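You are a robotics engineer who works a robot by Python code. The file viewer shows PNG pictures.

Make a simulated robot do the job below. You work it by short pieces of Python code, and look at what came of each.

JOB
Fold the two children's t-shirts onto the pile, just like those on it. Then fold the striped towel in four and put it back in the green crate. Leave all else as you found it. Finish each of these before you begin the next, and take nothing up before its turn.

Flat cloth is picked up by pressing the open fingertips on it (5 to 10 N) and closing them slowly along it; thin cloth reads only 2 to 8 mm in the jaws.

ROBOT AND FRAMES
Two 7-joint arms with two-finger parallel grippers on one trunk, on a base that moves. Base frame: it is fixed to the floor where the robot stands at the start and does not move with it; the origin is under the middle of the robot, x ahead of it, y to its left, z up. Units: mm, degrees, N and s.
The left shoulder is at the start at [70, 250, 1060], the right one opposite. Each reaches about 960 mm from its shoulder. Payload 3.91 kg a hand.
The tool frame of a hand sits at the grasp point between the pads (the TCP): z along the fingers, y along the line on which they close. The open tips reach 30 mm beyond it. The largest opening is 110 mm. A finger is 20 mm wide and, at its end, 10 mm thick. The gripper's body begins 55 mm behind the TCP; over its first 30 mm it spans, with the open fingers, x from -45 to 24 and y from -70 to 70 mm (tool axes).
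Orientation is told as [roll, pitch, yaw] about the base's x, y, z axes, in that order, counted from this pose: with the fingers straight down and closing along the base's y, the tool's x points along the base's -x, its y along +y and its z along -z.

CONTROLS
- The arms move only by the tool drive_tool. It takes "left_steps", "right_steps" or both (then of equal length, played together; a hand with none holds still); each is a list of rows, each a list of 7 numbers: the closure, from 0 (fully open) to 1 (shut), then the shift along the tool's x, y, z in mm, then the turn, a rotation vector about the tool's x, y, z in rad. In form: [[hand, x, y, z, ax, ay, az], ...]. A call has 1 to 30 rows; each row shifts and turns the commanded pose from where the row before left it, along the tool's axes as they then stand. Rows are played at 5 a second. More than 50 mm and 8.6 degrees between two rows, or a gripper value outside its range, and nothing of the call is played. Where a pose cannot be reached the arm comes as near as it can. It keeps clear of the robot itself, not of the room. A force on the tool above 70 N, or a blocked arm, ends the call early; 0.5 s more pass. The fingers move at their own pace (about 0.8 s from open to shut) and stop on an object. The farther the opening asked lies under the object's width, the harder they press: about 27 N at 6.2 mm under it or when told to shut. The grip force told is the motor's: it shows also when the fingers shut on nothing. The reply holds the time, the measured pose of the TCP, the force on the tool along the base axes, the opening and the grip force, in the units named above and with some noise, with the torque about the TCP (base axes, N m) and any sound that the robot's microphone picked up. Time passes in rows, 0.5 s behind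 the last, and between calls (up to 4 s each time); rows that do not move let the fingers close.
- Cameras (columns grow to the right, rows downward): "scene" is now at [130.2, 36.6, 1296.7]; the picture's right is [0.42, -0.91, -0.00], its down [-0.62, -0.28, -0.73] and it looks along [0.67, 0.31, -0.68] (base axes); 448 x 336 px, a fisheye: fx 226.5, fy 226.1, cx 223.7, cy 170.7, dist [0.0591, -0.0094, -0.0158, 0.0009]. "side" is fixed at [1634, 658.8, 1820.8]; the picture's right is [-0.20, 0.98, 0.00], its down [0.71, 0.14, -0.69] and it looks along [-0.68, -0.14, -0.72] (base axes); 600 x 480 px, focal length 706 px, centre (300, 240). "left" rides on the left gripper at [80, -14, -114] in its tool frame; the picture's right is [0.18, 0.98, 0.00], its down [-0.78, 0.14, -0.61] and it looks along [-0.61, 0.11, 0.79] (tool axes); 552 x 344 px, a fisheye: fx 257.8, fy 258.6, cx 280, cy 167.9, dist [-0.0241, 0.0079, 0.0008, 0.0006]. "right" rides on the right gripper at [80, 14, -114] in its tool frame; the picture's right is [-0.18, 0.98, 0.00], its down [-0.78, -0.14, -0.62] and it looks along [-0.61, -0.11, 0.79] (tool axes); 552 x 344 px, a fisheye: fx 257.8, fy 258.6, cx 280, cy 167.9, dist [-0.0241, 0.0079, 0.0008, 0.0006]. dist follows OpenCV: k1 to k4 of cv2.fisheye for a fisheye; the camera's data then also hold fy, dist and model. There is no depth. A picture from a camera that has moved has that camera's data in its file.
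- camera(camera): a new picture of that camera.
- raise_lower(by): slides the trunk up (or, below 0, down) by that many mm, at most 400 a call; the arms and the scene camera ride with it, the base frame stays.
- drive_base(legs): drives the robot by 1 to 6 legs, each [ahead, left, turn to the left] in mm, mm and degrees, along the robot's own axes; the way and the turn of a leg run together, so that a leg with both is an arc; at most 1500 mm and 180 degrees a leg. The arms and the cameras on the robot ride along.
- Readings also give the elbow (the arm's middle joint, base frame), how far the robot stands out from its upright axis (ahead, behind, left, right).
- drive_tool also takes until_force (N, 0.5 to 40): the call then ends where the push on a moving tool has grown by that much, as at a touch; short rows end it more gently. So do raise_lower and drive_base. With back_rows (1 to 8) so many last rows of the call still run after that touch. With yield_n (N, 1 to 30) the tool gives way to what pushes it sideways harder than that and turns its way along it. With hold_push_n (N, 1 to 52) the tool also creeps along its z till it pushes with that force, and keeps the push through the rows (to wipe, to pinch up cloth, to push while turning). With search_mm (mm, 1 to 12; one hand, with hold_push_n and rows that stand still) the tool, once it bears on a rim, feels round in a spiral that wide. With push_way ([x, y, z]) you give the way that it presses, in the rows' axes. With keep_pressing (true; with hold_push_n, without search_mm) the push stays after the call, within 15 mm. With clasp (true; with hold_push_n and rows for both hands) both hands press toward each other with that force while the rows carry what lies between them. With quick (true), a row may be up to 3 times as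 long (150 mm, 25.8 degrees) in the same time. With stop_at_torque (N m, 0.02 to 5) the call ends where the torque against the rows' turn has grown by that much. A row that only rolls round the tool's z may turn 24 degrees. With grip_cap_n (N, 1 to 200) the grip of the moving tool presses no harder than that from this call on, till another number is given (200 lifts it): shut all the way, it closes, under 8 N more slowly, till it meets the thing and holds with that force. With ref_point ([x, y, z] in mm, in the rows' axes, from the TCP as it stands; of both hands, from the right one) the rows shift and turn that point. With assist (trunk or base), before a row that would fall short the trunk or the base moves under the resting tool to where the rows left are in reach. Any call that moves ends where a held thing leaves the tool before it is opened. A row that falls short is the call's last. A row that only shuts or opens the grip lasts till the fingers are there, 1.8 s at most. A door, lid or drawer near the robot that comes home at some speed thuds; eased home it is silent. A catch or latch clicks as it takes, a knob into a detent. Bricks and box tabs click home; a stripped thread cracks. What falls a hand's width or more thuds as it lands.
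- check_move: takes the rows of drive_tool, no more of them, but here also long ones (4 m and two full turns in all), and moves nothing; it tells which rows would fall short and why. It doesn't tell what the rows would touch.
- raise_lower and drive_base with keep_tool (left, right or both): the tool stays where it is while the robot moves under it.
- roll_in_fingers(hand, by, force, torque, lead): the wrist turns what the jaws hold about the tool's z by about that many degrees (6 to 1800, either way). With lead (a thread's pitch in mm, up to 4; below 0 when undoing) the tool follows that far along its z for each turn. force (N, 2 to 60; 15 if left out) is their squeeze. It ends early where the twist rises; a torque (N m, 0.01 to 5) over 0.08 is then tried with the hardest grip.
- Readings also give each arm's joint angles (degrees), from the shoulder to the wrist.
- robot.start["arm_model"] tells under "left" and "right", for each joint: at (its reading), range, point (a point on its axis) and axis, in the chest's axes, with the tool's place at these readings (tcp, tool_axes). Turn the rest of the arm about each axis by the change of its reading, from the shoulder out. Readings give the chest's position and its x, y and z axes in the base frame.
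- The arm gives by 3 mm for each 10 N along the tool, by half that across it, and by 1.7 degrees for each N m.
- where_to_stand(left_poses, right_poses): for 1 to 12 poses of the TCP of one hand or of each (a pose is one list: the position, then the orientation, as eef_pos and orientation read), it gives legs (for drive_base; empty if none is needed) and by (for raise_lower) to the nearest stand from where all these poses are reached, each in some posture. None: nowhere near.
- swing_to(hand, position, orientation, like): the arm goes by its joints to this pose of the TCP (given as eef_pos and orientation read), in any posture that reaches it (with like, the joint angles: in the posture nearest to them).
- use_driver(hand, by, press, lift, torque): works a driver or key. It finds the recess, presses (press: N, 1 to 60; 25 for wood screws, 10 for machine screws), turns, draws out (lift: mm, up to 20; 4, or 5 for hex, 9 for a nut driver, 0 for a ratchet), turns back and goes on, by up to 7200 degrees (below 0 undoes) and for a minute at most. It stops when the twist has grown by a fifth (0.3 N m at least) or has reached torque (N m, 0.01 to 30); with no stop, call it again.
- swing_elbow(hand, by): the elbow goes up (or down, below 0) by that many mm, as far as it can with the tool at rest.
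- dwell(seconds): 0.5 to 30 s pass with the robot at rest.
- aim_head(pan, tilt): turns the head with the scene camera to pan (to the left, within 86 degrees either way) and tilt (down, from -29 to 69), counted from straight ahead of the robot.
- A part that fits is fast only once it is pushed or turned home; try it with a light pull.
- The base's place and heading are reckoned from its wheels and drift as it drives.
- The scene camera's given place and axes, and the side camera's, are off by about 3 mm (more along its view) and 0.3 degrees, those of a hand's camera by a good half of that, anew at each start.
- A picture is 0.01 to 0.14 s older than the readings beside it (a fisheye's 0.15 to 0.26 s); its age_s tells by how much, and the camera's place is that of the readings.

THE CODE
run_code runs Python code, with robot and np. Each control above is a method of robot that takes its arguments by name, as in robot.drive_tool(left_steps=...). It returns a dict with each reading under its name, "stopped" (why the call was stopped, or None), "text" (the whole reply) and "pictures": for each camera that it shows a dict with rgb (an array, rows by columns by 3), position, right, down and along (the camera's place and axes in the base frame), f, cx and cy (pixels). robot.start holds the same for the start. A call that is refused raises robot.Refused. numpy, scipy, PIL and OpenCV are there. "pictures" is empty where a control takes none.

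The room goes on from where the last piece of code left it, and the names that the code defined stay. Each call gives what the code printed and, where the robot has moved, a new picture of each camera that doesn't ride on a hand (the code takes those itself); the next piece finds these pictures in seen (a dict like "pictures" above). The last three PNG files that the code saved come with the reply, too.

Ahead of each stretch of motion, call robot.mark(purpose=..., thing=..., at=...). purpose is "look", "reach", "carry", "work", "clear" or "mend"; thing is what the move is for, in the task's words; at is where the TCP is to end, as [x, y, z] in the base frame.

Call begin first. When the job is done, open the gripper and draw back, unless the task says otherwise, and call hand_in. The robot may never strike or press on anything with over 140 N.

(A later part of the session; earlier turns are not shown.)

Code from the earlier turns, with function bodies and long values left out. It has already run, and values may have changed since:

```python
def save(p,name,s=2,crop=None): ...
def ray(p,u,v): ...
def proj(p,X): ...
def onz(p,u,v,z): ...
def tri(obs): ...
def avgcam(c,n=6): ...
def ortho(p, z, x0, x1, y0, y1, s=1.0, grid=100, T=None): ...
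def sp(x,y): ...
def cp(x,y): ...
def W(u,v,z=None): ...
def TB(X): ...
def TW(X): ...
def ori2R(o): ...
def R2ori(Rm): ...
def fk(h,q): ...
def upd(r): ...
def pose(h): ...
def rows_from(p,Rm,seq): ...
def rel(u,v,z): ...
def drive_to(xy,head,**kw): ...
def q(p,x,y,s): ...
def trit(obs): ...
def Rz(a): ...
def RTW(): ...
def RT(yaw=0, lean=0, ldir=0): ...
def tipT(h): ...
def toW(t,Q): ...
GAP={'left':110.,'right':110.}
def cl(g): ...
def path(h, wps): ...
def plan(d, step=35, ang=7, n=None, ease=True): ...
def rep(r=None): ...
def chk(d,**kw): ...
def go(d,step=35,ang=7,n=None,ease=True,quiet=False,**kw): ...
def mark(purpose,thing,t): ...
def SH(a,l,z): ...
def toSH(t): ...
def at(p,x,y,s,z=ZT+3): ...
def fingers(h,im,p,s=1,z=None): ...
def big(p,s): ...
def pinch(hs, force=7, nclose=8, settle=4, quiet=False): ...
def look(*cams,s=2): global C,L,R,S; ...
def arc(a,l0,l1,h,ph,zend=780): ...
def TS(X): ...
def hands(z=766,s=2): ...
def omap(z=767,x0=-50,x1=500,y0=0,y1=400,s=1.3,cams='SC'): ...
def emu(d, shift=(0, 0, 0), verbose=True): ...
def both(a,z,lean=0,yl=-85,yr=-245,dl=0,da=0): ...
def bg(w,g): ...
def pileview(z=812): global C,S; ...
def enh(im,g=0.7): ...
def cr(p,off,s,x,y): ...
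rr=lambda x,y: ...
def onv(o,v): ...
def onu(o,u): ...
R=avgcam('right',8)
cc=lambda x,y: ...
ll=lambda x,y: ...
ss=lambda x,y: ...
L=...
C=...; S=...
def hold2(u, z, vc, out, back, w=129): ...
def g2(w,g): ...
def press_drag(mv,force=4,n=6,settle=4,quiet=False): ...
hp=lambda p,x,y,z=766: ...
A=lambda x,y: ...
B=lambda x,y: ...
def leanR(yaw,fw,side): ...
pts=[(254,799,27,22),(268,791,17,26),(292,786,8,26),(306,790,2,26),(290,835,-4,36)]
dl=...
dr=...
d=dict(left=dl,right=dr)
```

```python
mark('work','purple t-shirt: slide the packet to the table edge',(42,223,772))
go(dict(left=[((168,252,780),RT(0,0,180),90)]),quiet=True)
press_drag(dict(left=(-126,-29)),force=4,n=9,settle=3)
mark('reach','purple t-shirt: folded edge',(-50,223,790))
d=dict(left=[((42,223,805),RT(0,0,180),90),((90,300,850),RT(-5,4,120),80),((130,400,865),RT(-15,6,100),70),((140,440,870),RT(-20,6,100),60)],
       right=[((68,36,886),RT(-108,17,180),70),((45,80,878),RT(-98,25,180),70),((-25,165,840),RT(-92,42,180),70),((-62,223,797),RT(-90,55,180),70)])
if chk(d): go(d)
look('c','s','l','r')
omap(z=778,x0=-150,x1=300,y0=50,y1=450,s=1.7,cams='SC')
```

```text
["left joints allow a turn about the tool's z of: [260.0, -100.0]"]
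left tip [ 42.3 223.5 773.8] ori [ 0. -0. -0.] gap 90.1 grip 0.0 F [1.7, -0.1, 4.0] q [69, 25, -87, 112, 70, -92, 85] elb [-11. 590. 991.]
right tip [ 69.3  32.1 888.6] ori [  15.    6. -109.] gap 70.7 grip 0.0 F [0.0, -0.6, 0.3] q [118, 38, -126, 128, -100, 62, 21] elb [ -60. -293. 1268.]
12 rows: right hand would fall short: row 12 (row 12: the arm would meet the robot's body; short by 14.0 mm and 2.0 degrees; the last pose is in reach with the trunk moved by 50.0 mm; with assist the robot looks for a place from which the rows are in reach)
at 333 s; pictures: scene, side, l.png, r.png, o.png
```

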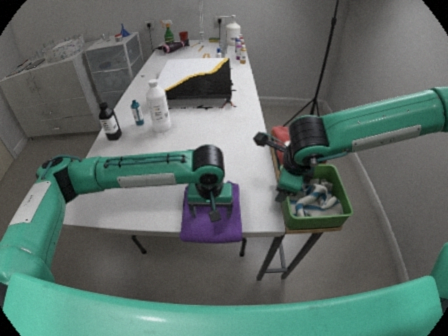

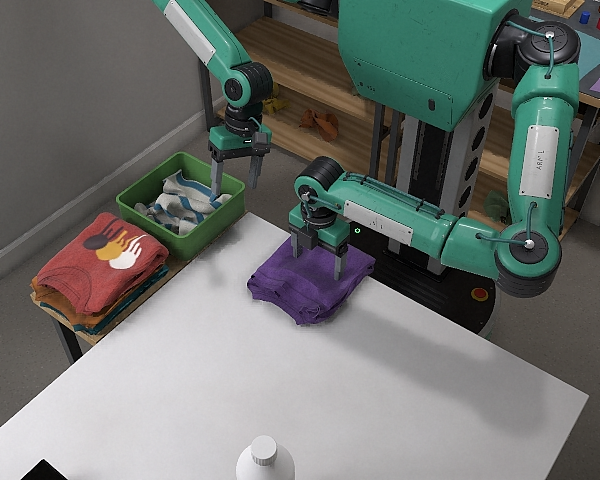

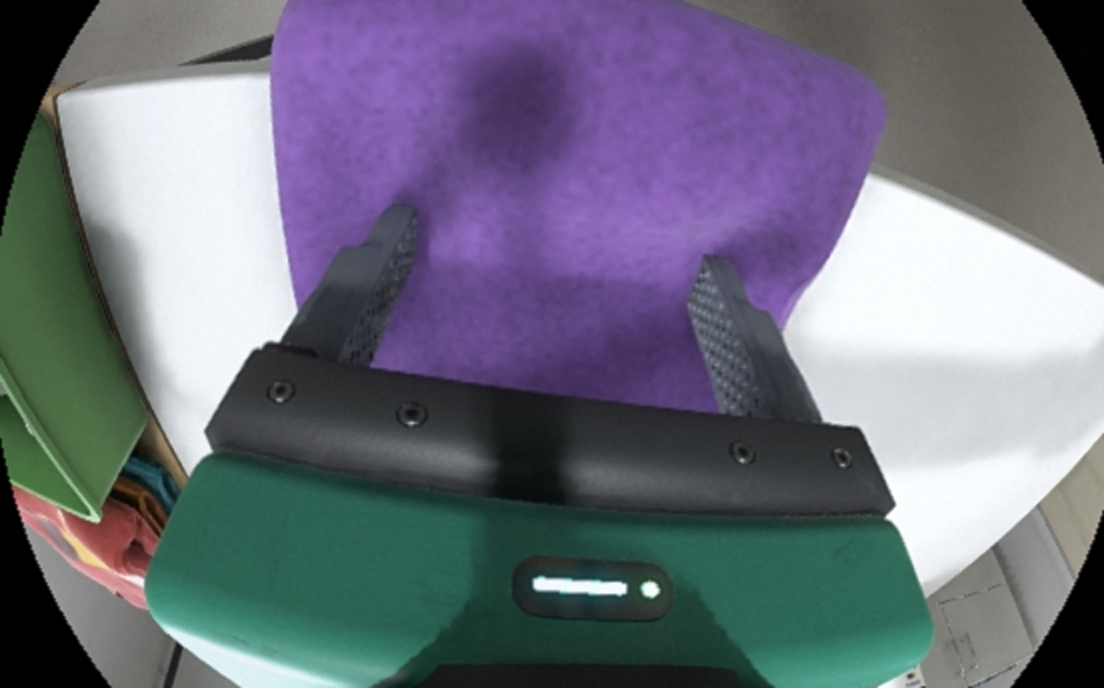

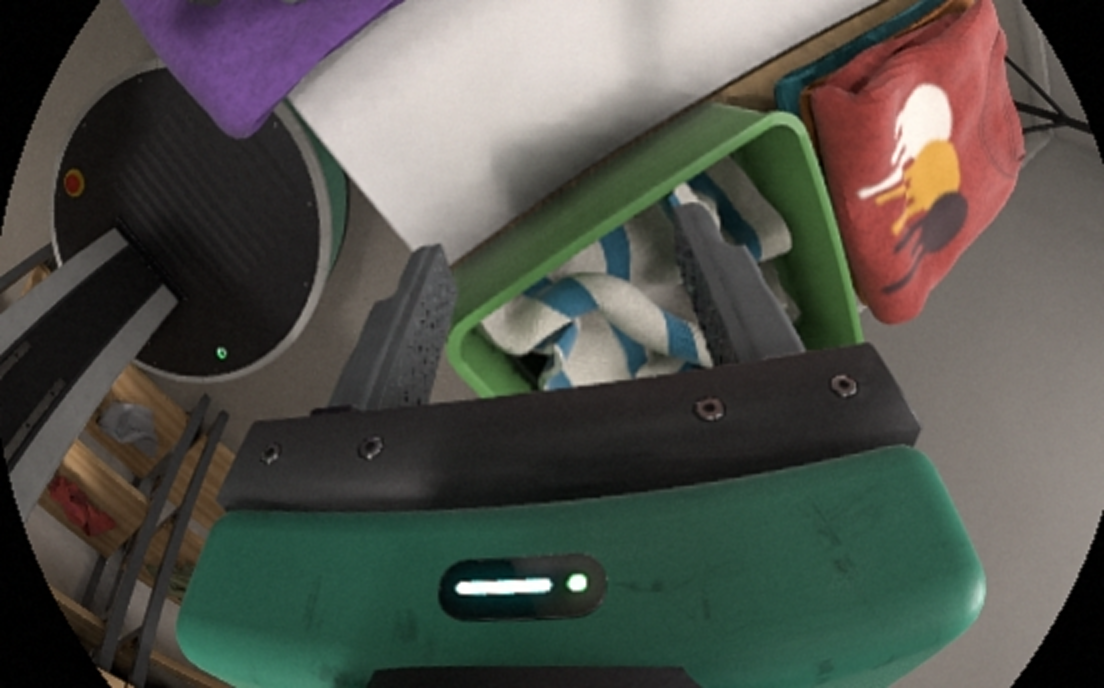

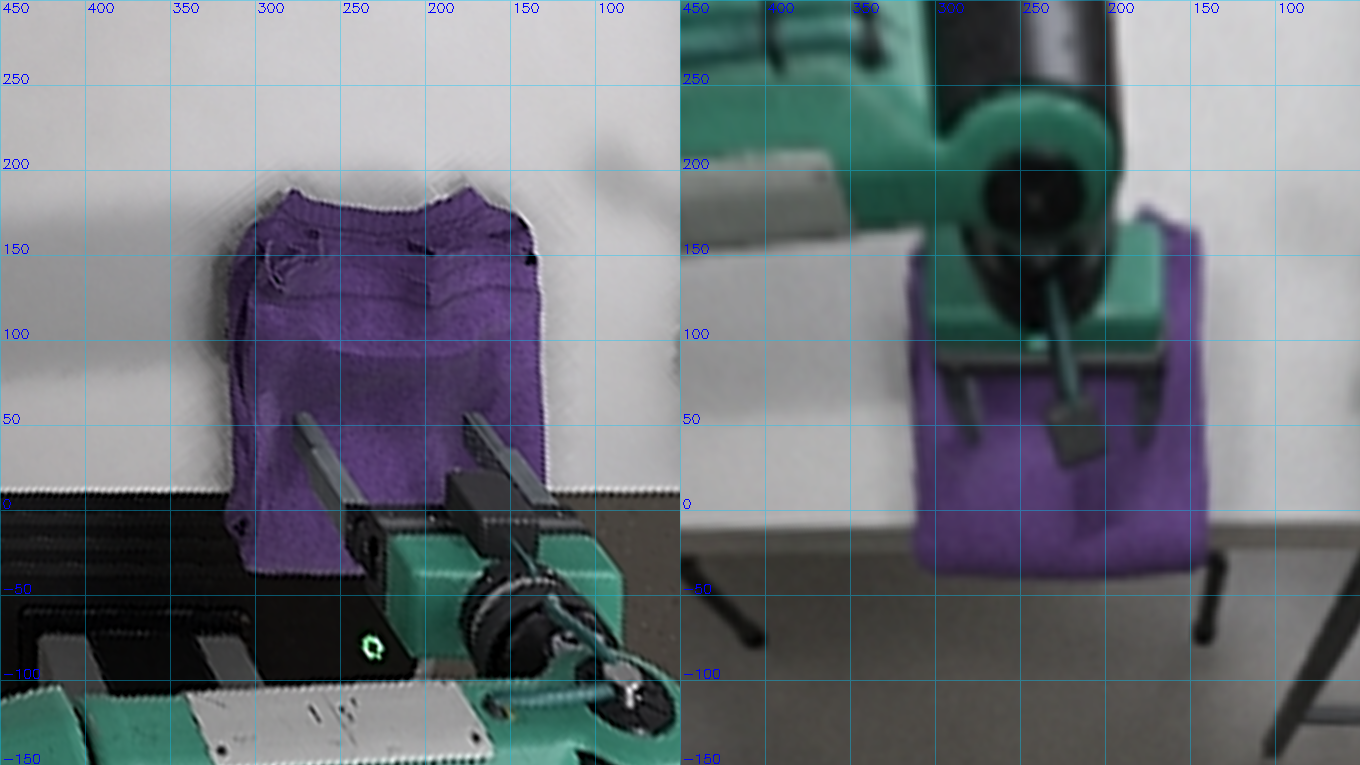

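```python
d=dict(left=[((42,223,805),RT(0,0,180),90),((90,300,850),RT(-5,4,120),80),((130,400,865),RT(-15,6,100),70),((140,440,870),RT(-20,6,100),60)],
       right=[((68,36,886),RT(-108,17,180),70),((45,80,878),RT(-98,25,180),70),((-30,170,840),RT(-92,42,180),70),((-48,224,790),RT(-90,54,180),70)])
if chk(d): go(d)
look('c','s','l','r')
save(enh(S['rgb'],.6),'a.png',4,crop=(220,140,420,340))
```

```text
12 rows: every row is in reach
["left joints allow a turn about the tool's z of: [200.0, -140.0]", "right joints allow a turn about the tool's z of: [120.0, -20.0]"]
left tip [139.9 441.5 867.2] ori [ -6.  -3. -20.] gap 59.7 grip 0.0 F [-0.1, -0.1, -0.1] q [75, 53, -76, 107, 85, -89, 33] elb [-108.  744. 1061.]
right tip [-47.7 224.3 789.5] ori [ 54.   0. -90.] gap 70.7 grip 0.1 F [-0.2, -0.5, 0.3] q [96, -18, -132, 129, -138, 103, 68] elb [  21.   75. 1150.]
at 336 s; pictures: scene, side, l.png, r.png, a.png
```

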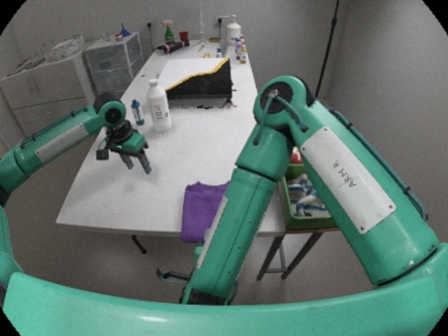

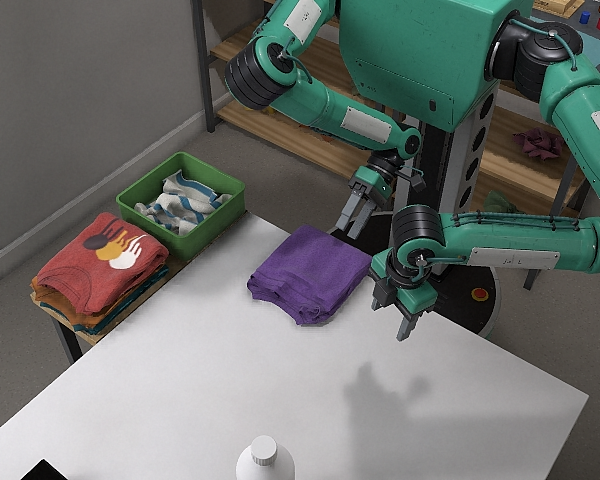

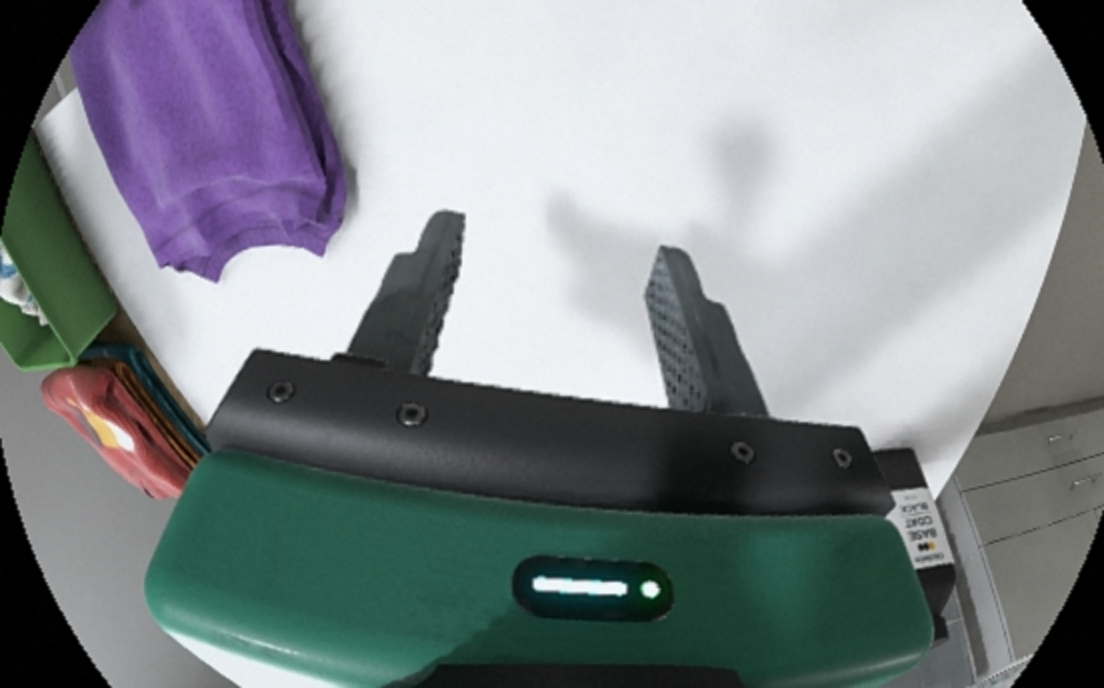

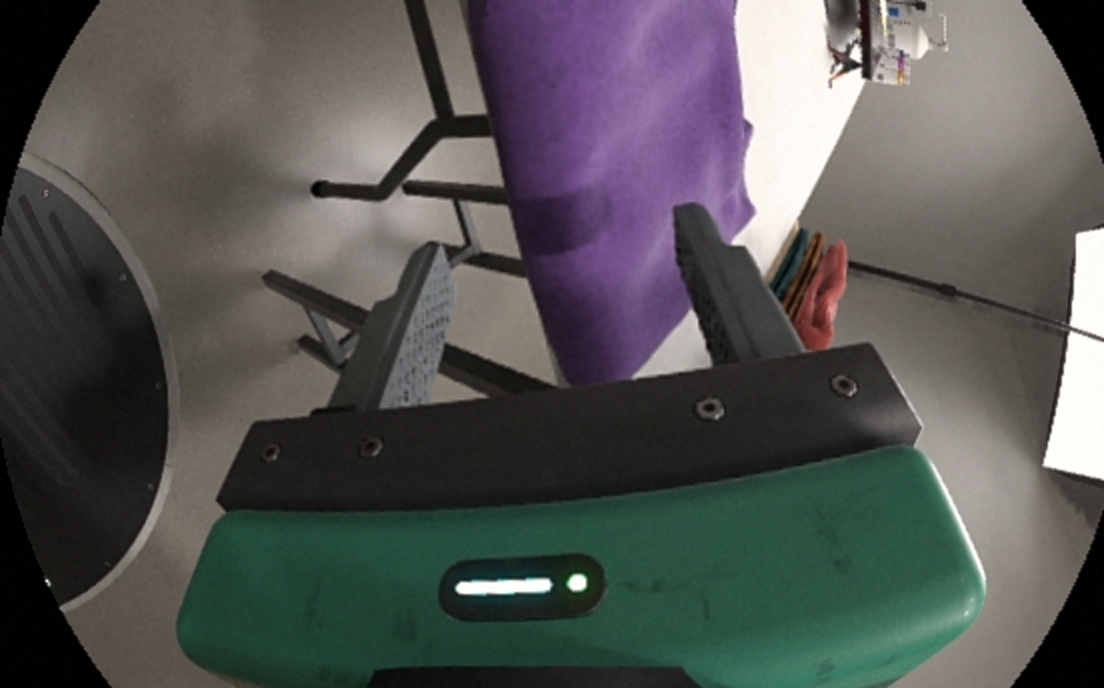

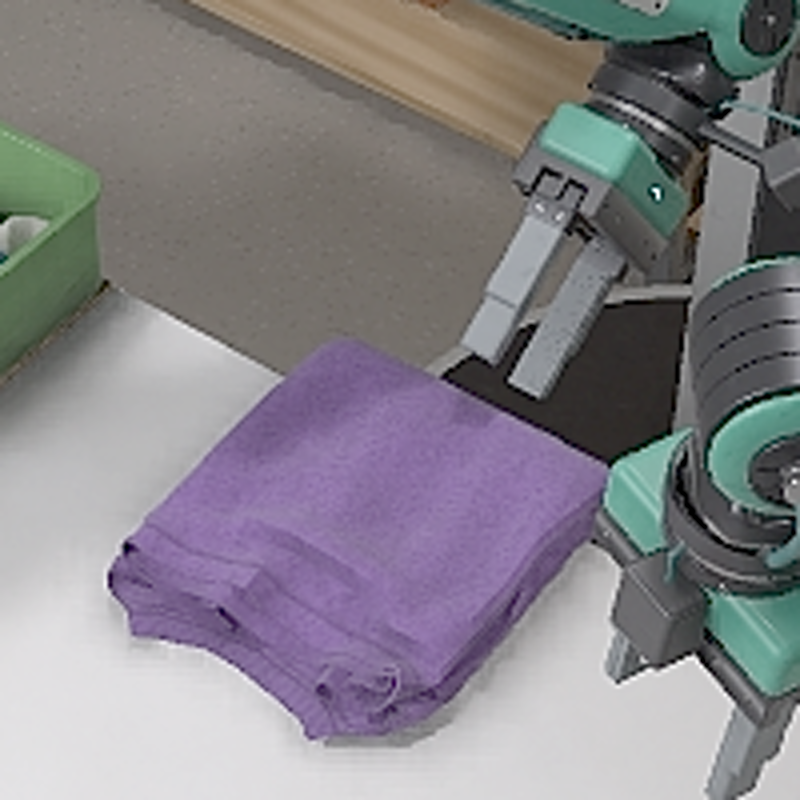

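```python
r=go(dict(right=[((-8,224,773),RT(-90,54,180),70)]),step=20,until_force=10,quiet=True)
print(r['stopped'])
r=upd(robot.drive_tool(right_steps=[[cl(40),0,0,0,0,0,0],[cl(20),0,0,0,0,0,0],[1,0,0,0,0,0,0],[1,0,0,0,0,0,0]]));GAP['right']=0;rep(r)
up=[((5,224,815),RT(-90,46,180),0),((40,224,880),RT(-90,30,180),0),((95,222,940),RT(-90,14,180),0),((150,215,995),RT(-95,2,180),0),
    ((230,150,1045),RT(-150,6,180),0),((340,30,1062),RT(-215,16,180),0),((425,-92,1050),RT(-270,24,180),0)]
chk(dict(right=up),step=30,ang=7)
look('c','s','r');pileview(828)
```

```text
None
["right joints allow a turn about the tool's z of: [130.0, -40.0]"]
left tip [139.9 441.5 867.2] ori [ -6.  -3. -20.] gap 59.7 grip 0.0 F [0.0, 0.1, -0.2] q [75, 53, -76, 107, 85, -89, 33] elb [-108.  744. 1061.]
right tip [ -8.8 223.2 773.6] ori [ 54.  -0. -90.] gap 6.5 grip 16.1 F [0.2, -0.4, 1.1] q [95, -13, -133, 124, -143, 99, 63] elb [  32.   43. 1140.]
44 rows: every row is in reach
at 340 s; pictures: scene, side, r.png, s.png, o.png
```

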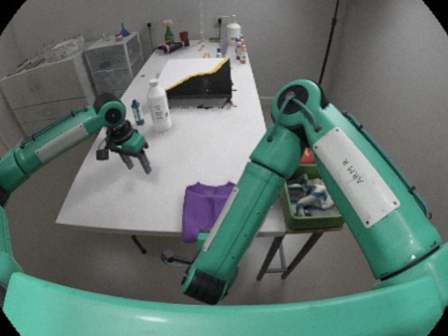

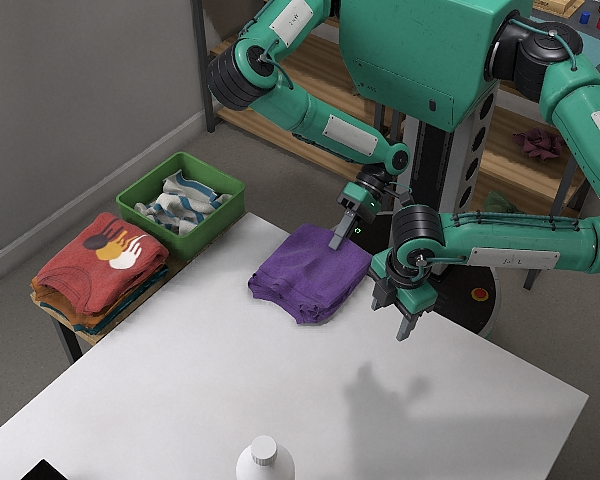

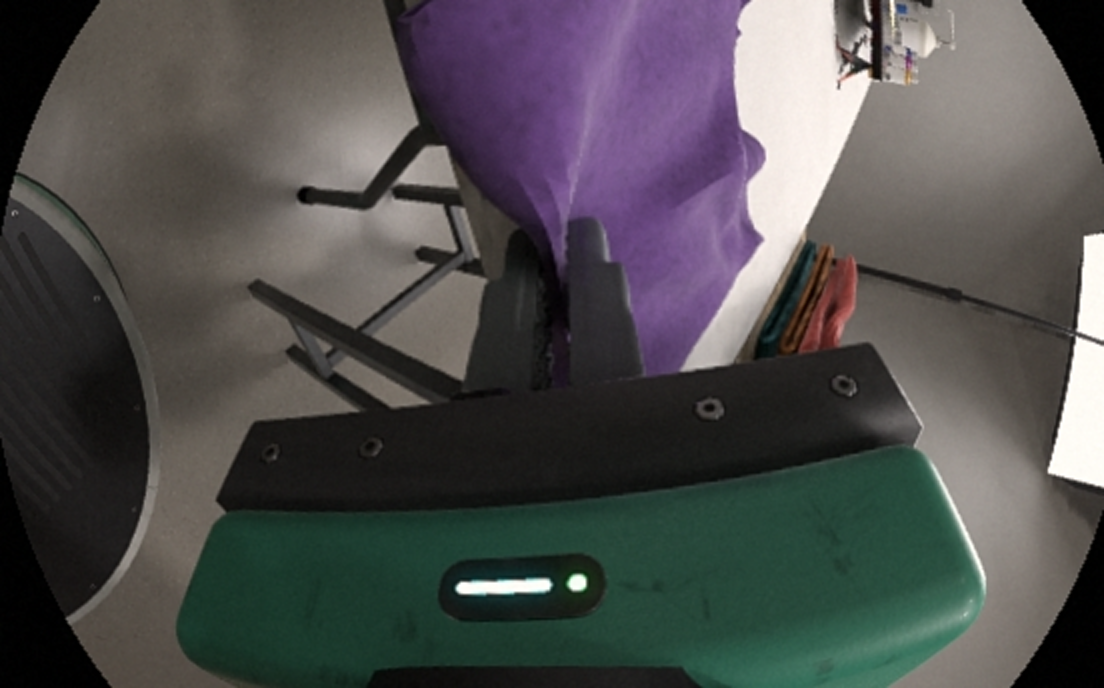

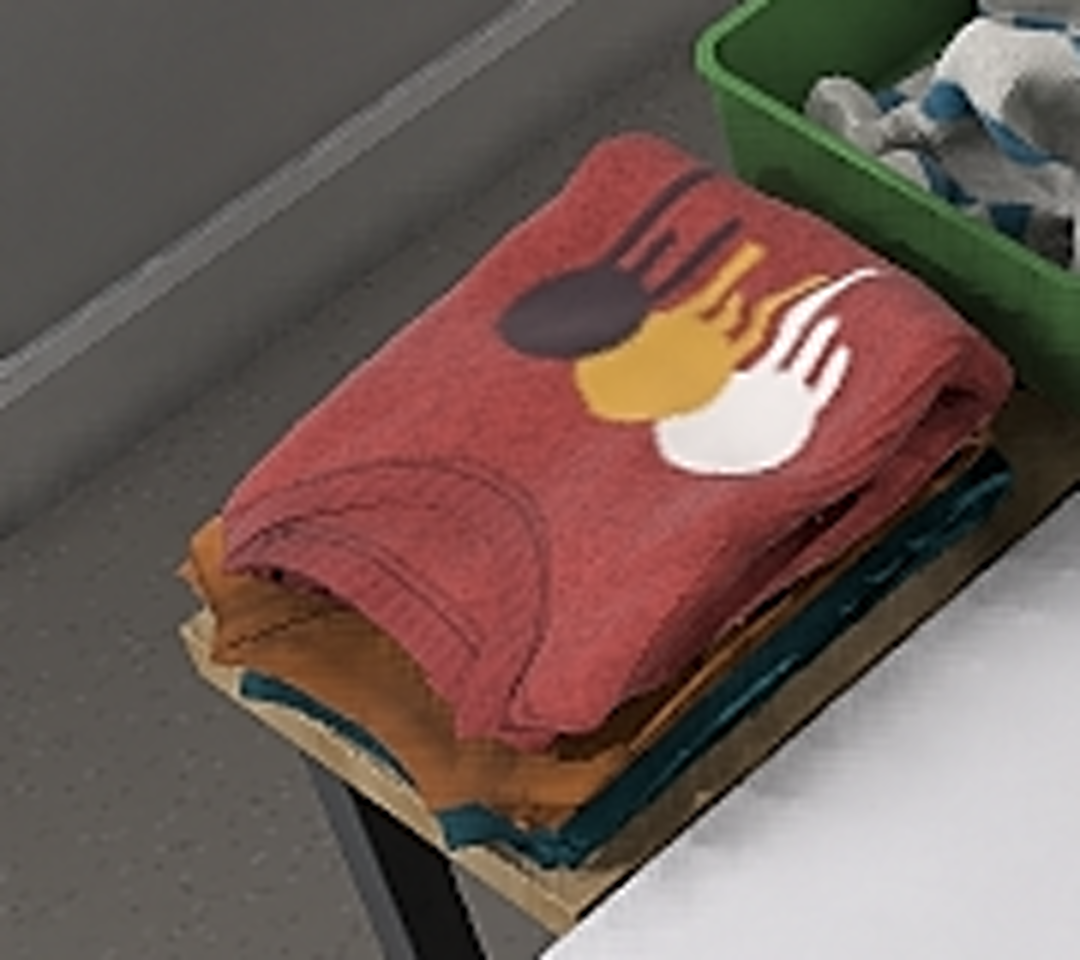

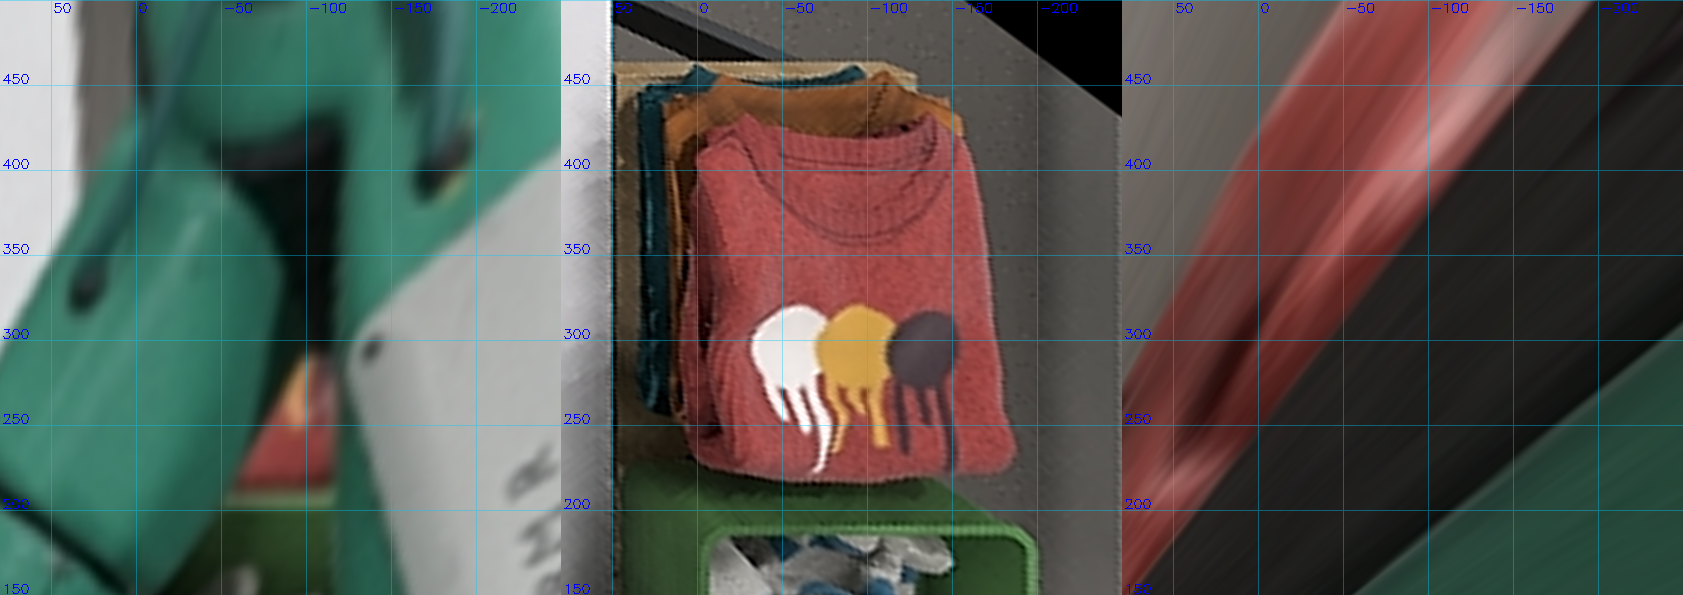

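```python
mark('carry','purple t-shirt to the pile',(425,-92,1050))
go(dict(right=up),step=30,ang=7)
look('c','s','l','r')
save(S,'s.png',2)
save(enh(C['rgb']),'c.png',5,crop=(200,40,400,240))
save(enh(R['rgb']),'r.png',2)
```

```text
["right joints allow a turn about the tool's z of: [60.0, -280.0]"]
left tip [139.9 441.2 867.4] ori [ -6.  -3. -20.] gap 59.7 grip 0.1 F [-0.3, 0.0, -0.1] q [75, 53, -76, 107, 85, -89, 33] elb [-108.  745. 1061.]
right tip [ 426.3  -89.7 1050. ] ori [-24.  -0.  90.] gap 4.6 grip 27.1 F [-0.2, -0.4, -0.3] q [114, 27, -119, 56, -73, 66, 116] elb [ -14. -226. 1258.]
at 353 s; pictures: scene, side, s.png, c.png, r.png
```

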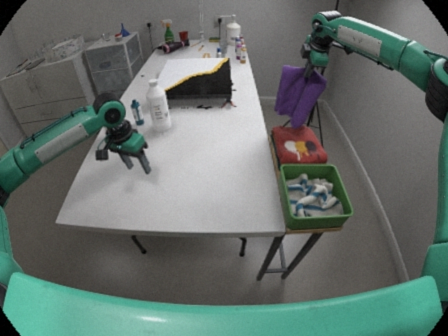

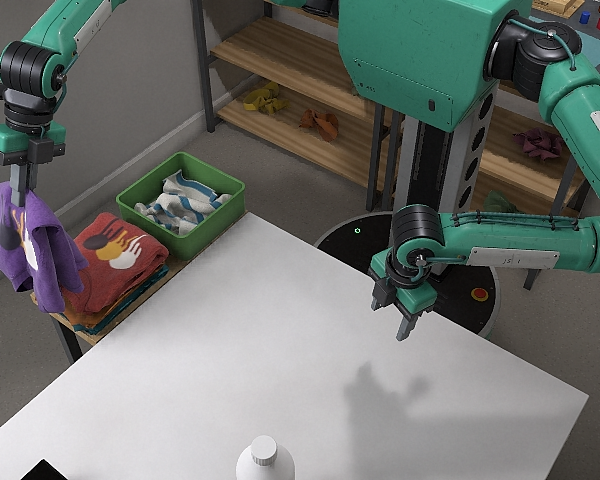

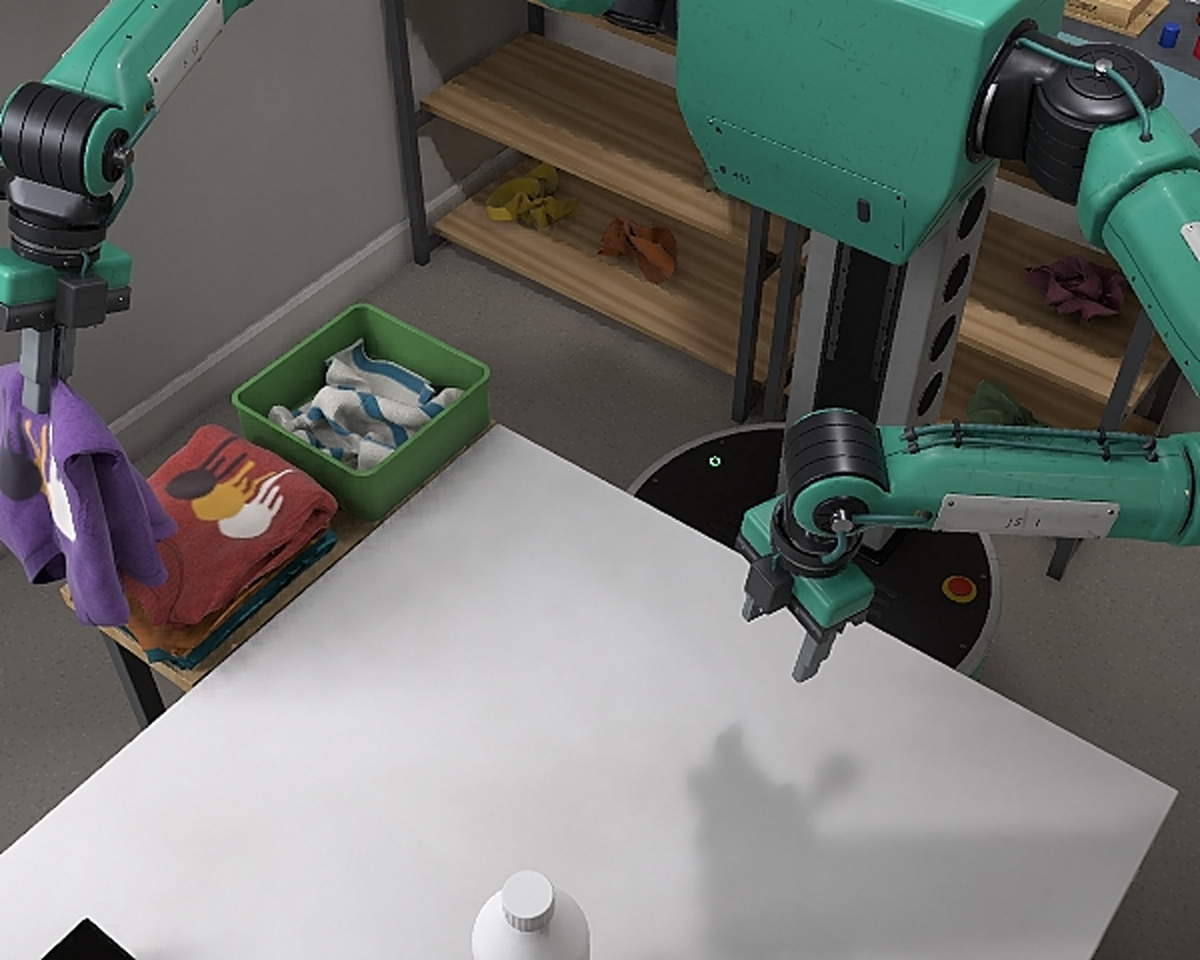

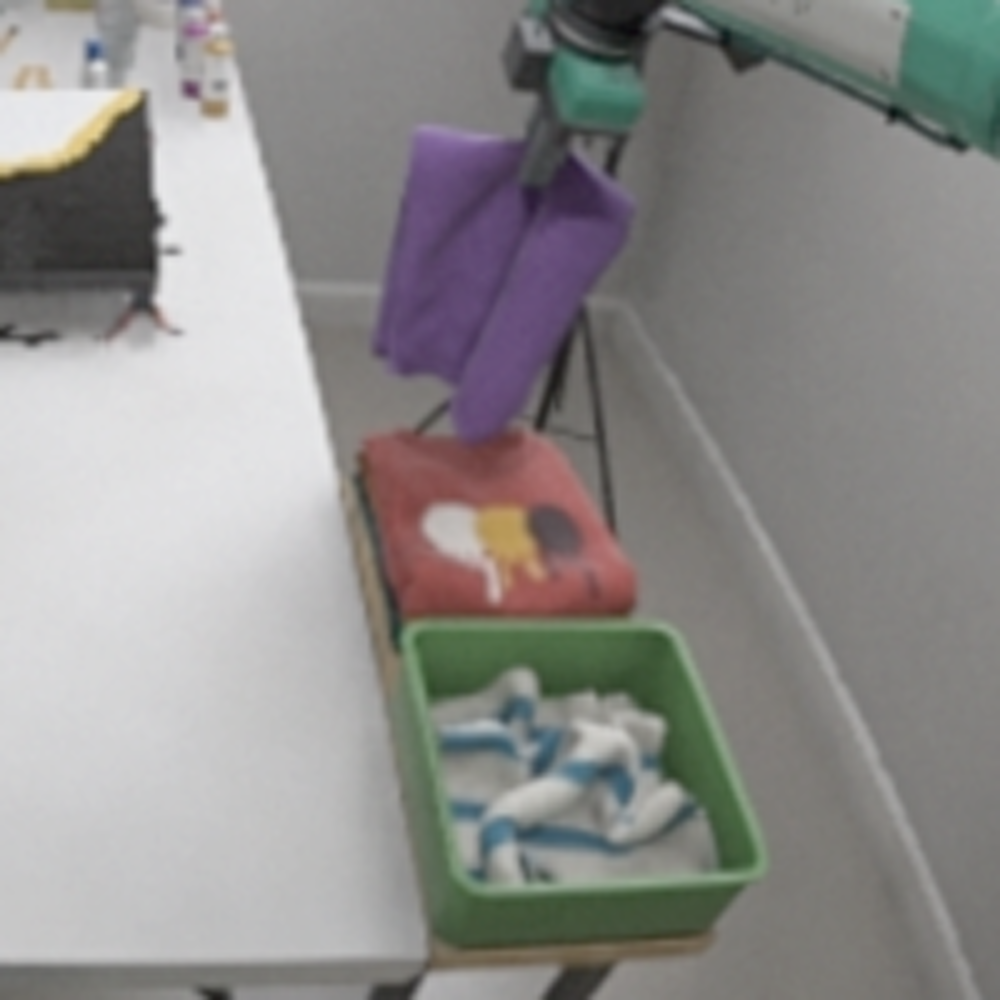

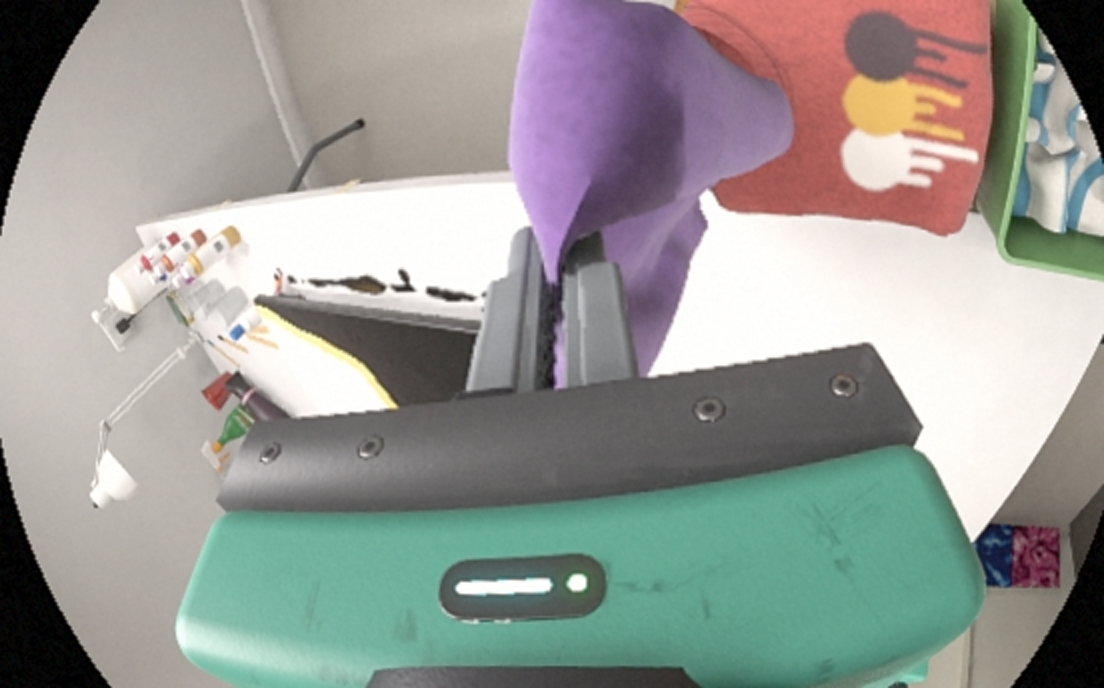

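```python
Cc=lambda x,y:cr(C,(200,40),5,x,y)
print('flute tip',trit([Cc(472,432),q(R,790,122,2),q(S,176,527,2)]))
print('hem left corner',trit([Cc(398,372),q(R,705,195,2),q(S,165,580,2)]))
print('shoulder left',trit([Cc(378,352),q(S,125,622,2)]))
print('top left',trit([Cc(420,130),q(S,78,452,2)]))
save(enh(S['rgb'],.6),'a.png',6,crop=(0,160,140,340))
save(enh(L['rgb'],.7),'l.png',2)
```

```text
flute tip (array([361.1, -73.6, 861.8]), [[2.3, 1.3], [-1.0, 7.8], [-1.7, 1.1]])
hem left corner (array([415.1, -24.2, 873.8]), [[2.0, 1.7], [-0.8, 7.9], [-2.5, 1.2]])
shoulder left (array([461.4, -11.9, 871. ]), [[0.8, -0.5], [1.7, 1.3]])
top left (array([ 447.5,  -12.3, 1063.7]), [[0.7, -0.6], [1.5, 1.6]])
at 353 s; pictures: a.png, l.png
```

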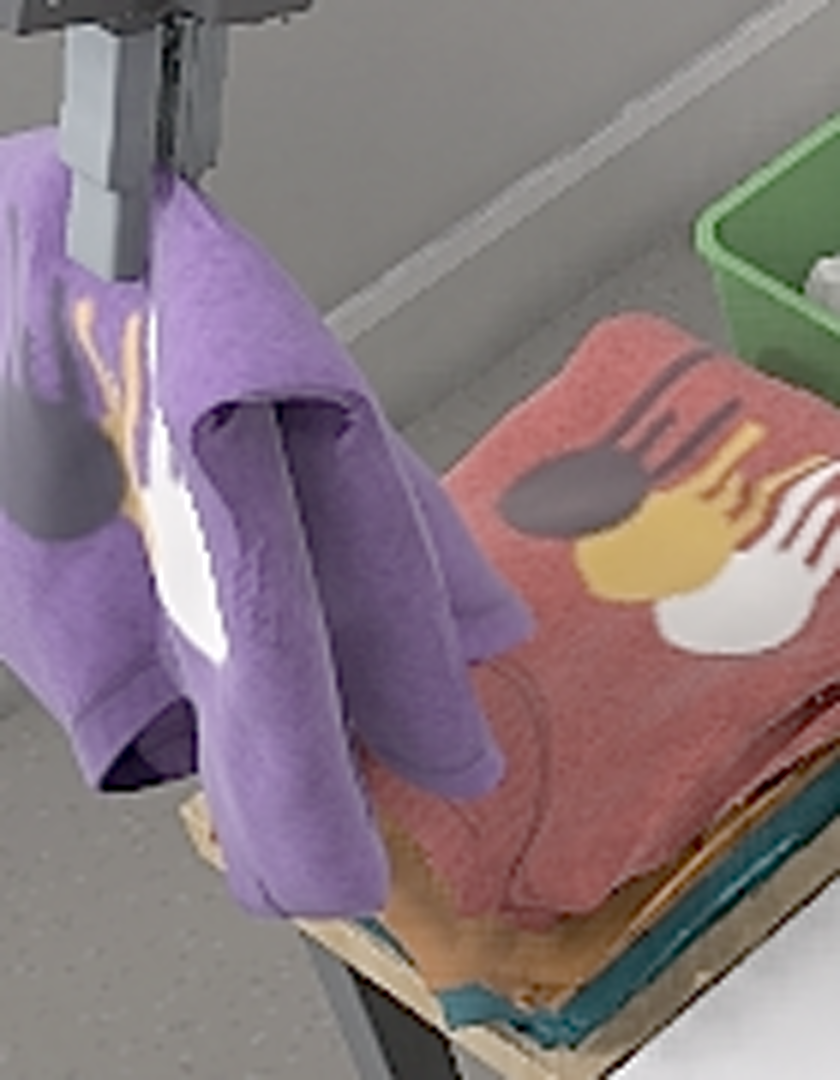

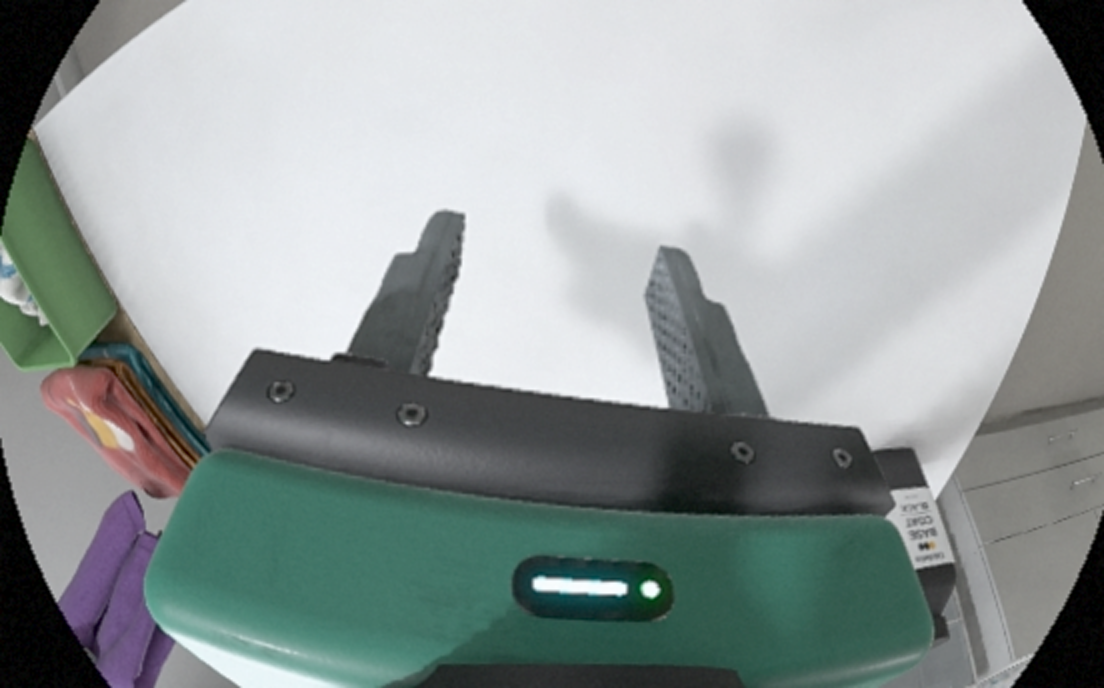

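```python
lay=[((475,-89,1040),RT(-270,31,180),0),((494,-88,1012),RT(-270,36,180),0),((470,-88,998),RT(-270,35,180),0),((412,-88,984),RT(-270,34,180),0),((354,-88,948),RT(-269,36,180),0),((312,-88,907),RT(-269,38,180),0),((284,-88,880),RT(-269,40,180),0)]
d=dict(right=lay)
if chk(d,step=22): go(d,step=22)
look('c','s','r');pileview(845)
save(enh(R['rgb']),'r.png',2)
```

```text
18 rows: every row is in reach
["right joints allow a turn about the tool's z of: [20.0, -350.0]"]
left tip [140.2 440.8 867.2] ori [ -6.  -3. -20.] gap 59.7 grip 0.1 F [0.0, 0.3, -0.2] q [75, 53, -76, 107, 85, -89, 33] elb [-108.  745. 1060.]
right tip [283.9 -88.2 879.2] ori [-40.   1.  90.] gap 4.2 grip 27.7 F [0.2, -0.6, 0.0] q [100, 51, -115, 106, -128, 54, 162] elb [ -87. -359. 1162.]
at 362 s; pictures: scene, side, s.png, o.png, r.png
```

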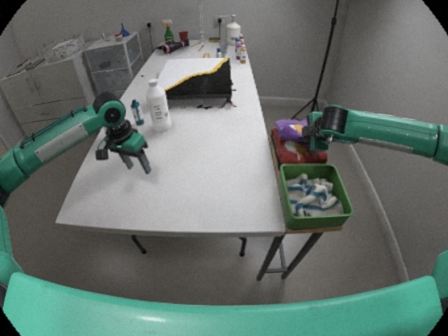

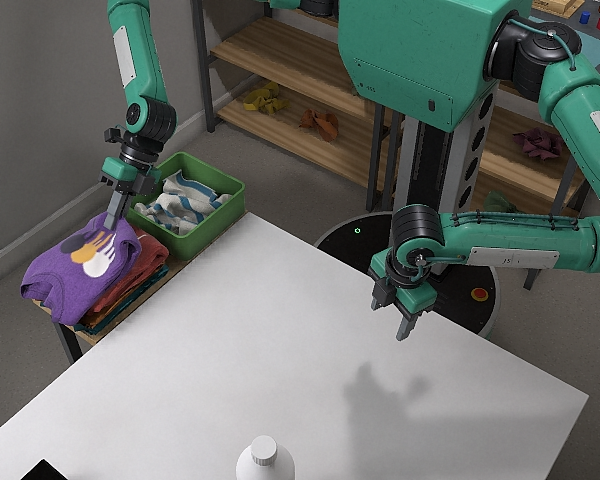

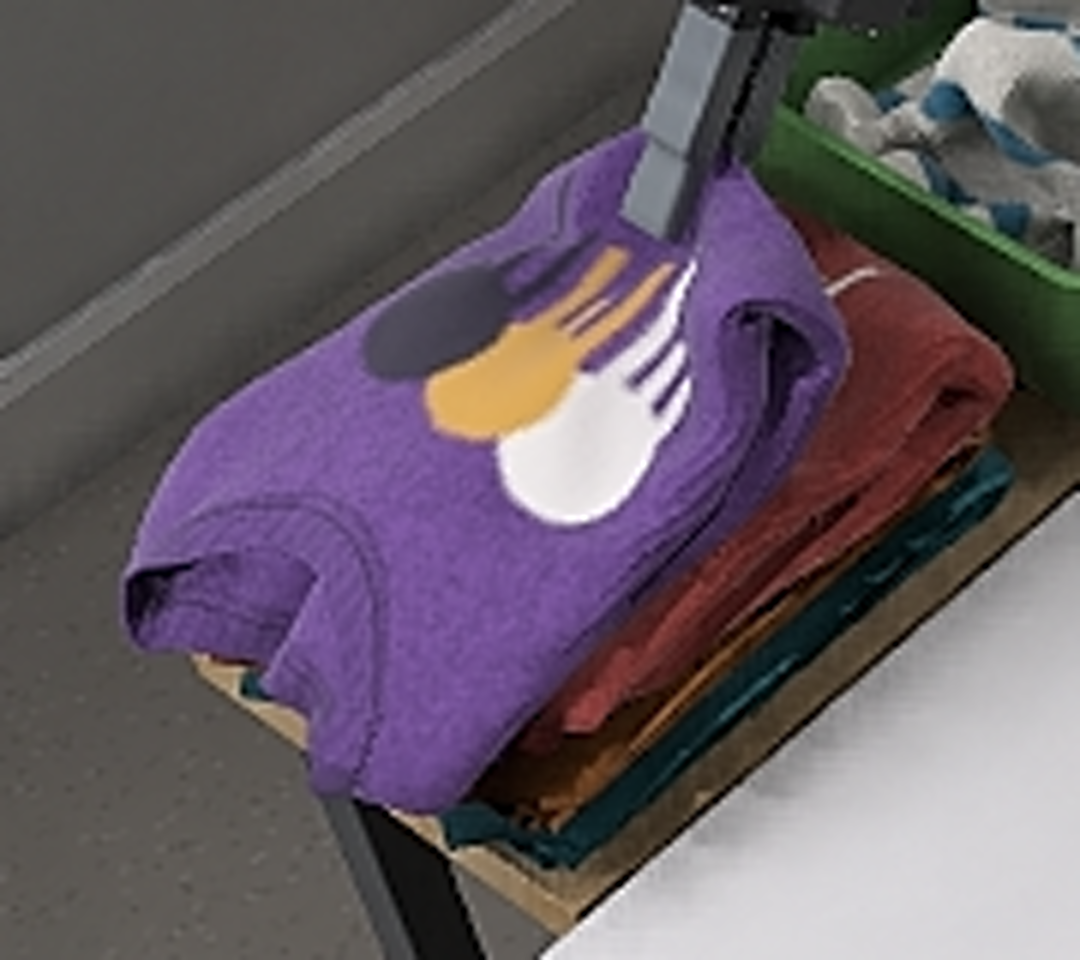

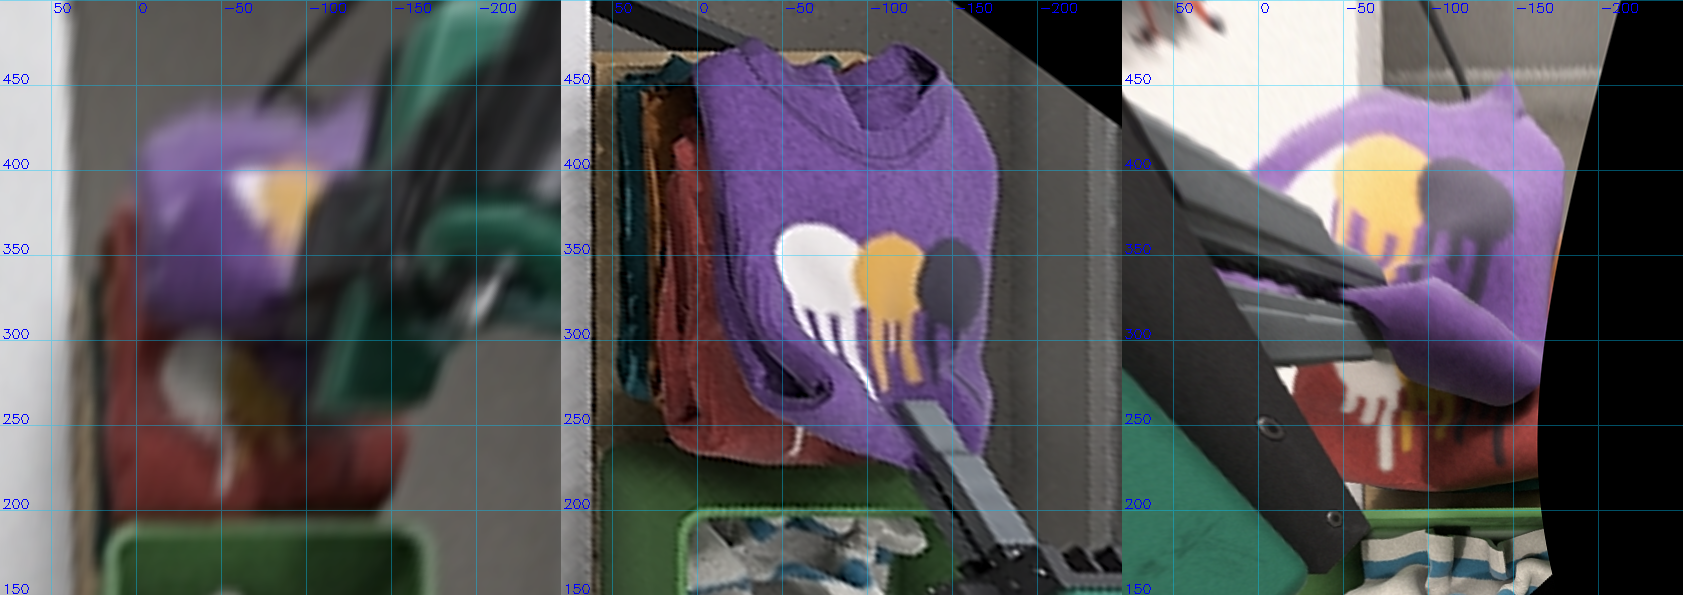

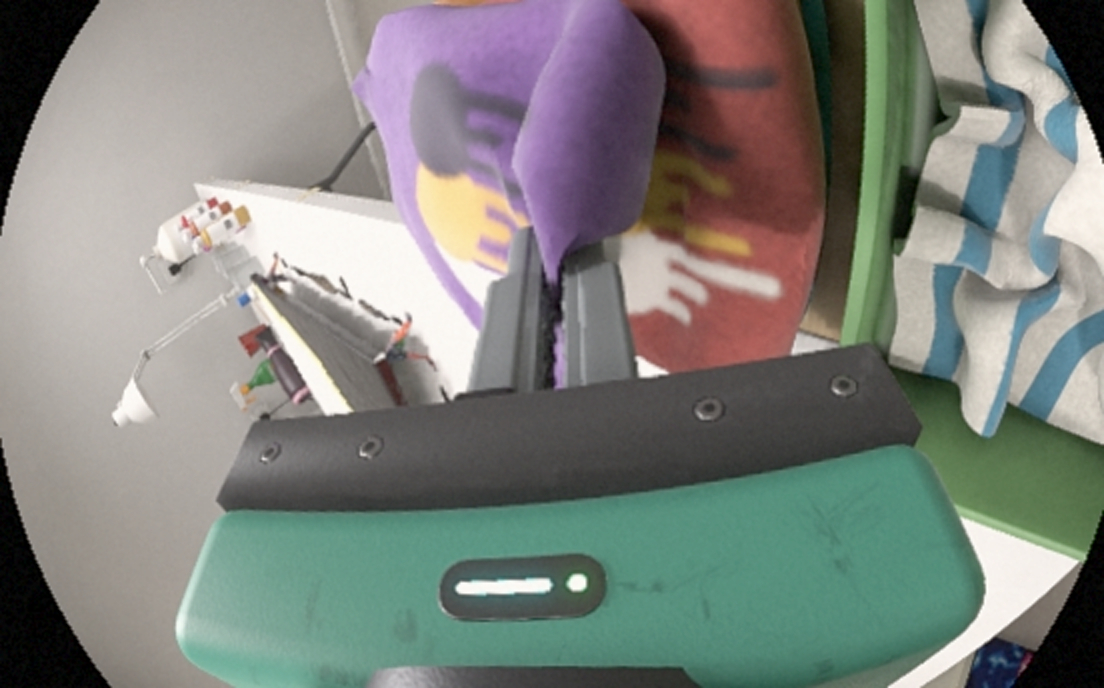

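```python
go(dict(right=[((266,-87,864),RT(-269,41,180),0),((252,-86,850),RT(-269,42,180),0)]),step=12)
look('c','s','r');pileview(850)
save(enh(R['rgb']),'r.png',2)
```

```text
["right joints allow a turn about the tool's z of: [10.0, -360.0]"]
left tip [140.1 440.6 867.7] ori [ -6.  -3. -20.] gap 59.7 grip 0.0 F [-0.1, 0.2, 0.1] q [76, 53, -76, 107, 85, -90, 33] elb [-108.  745. 1058.]
right tip [252.7 -86.5 849.6] ori [-42.   1.  91.] gap 4.6 grip 27.3 F [0.4, -0.7, 0.3] q [91, 55, -108, 112, -138, 57, 165] elb [-106. -376. 1118.]
at 364 s; pictures: scene, side, s.png, o.png, r.png
```

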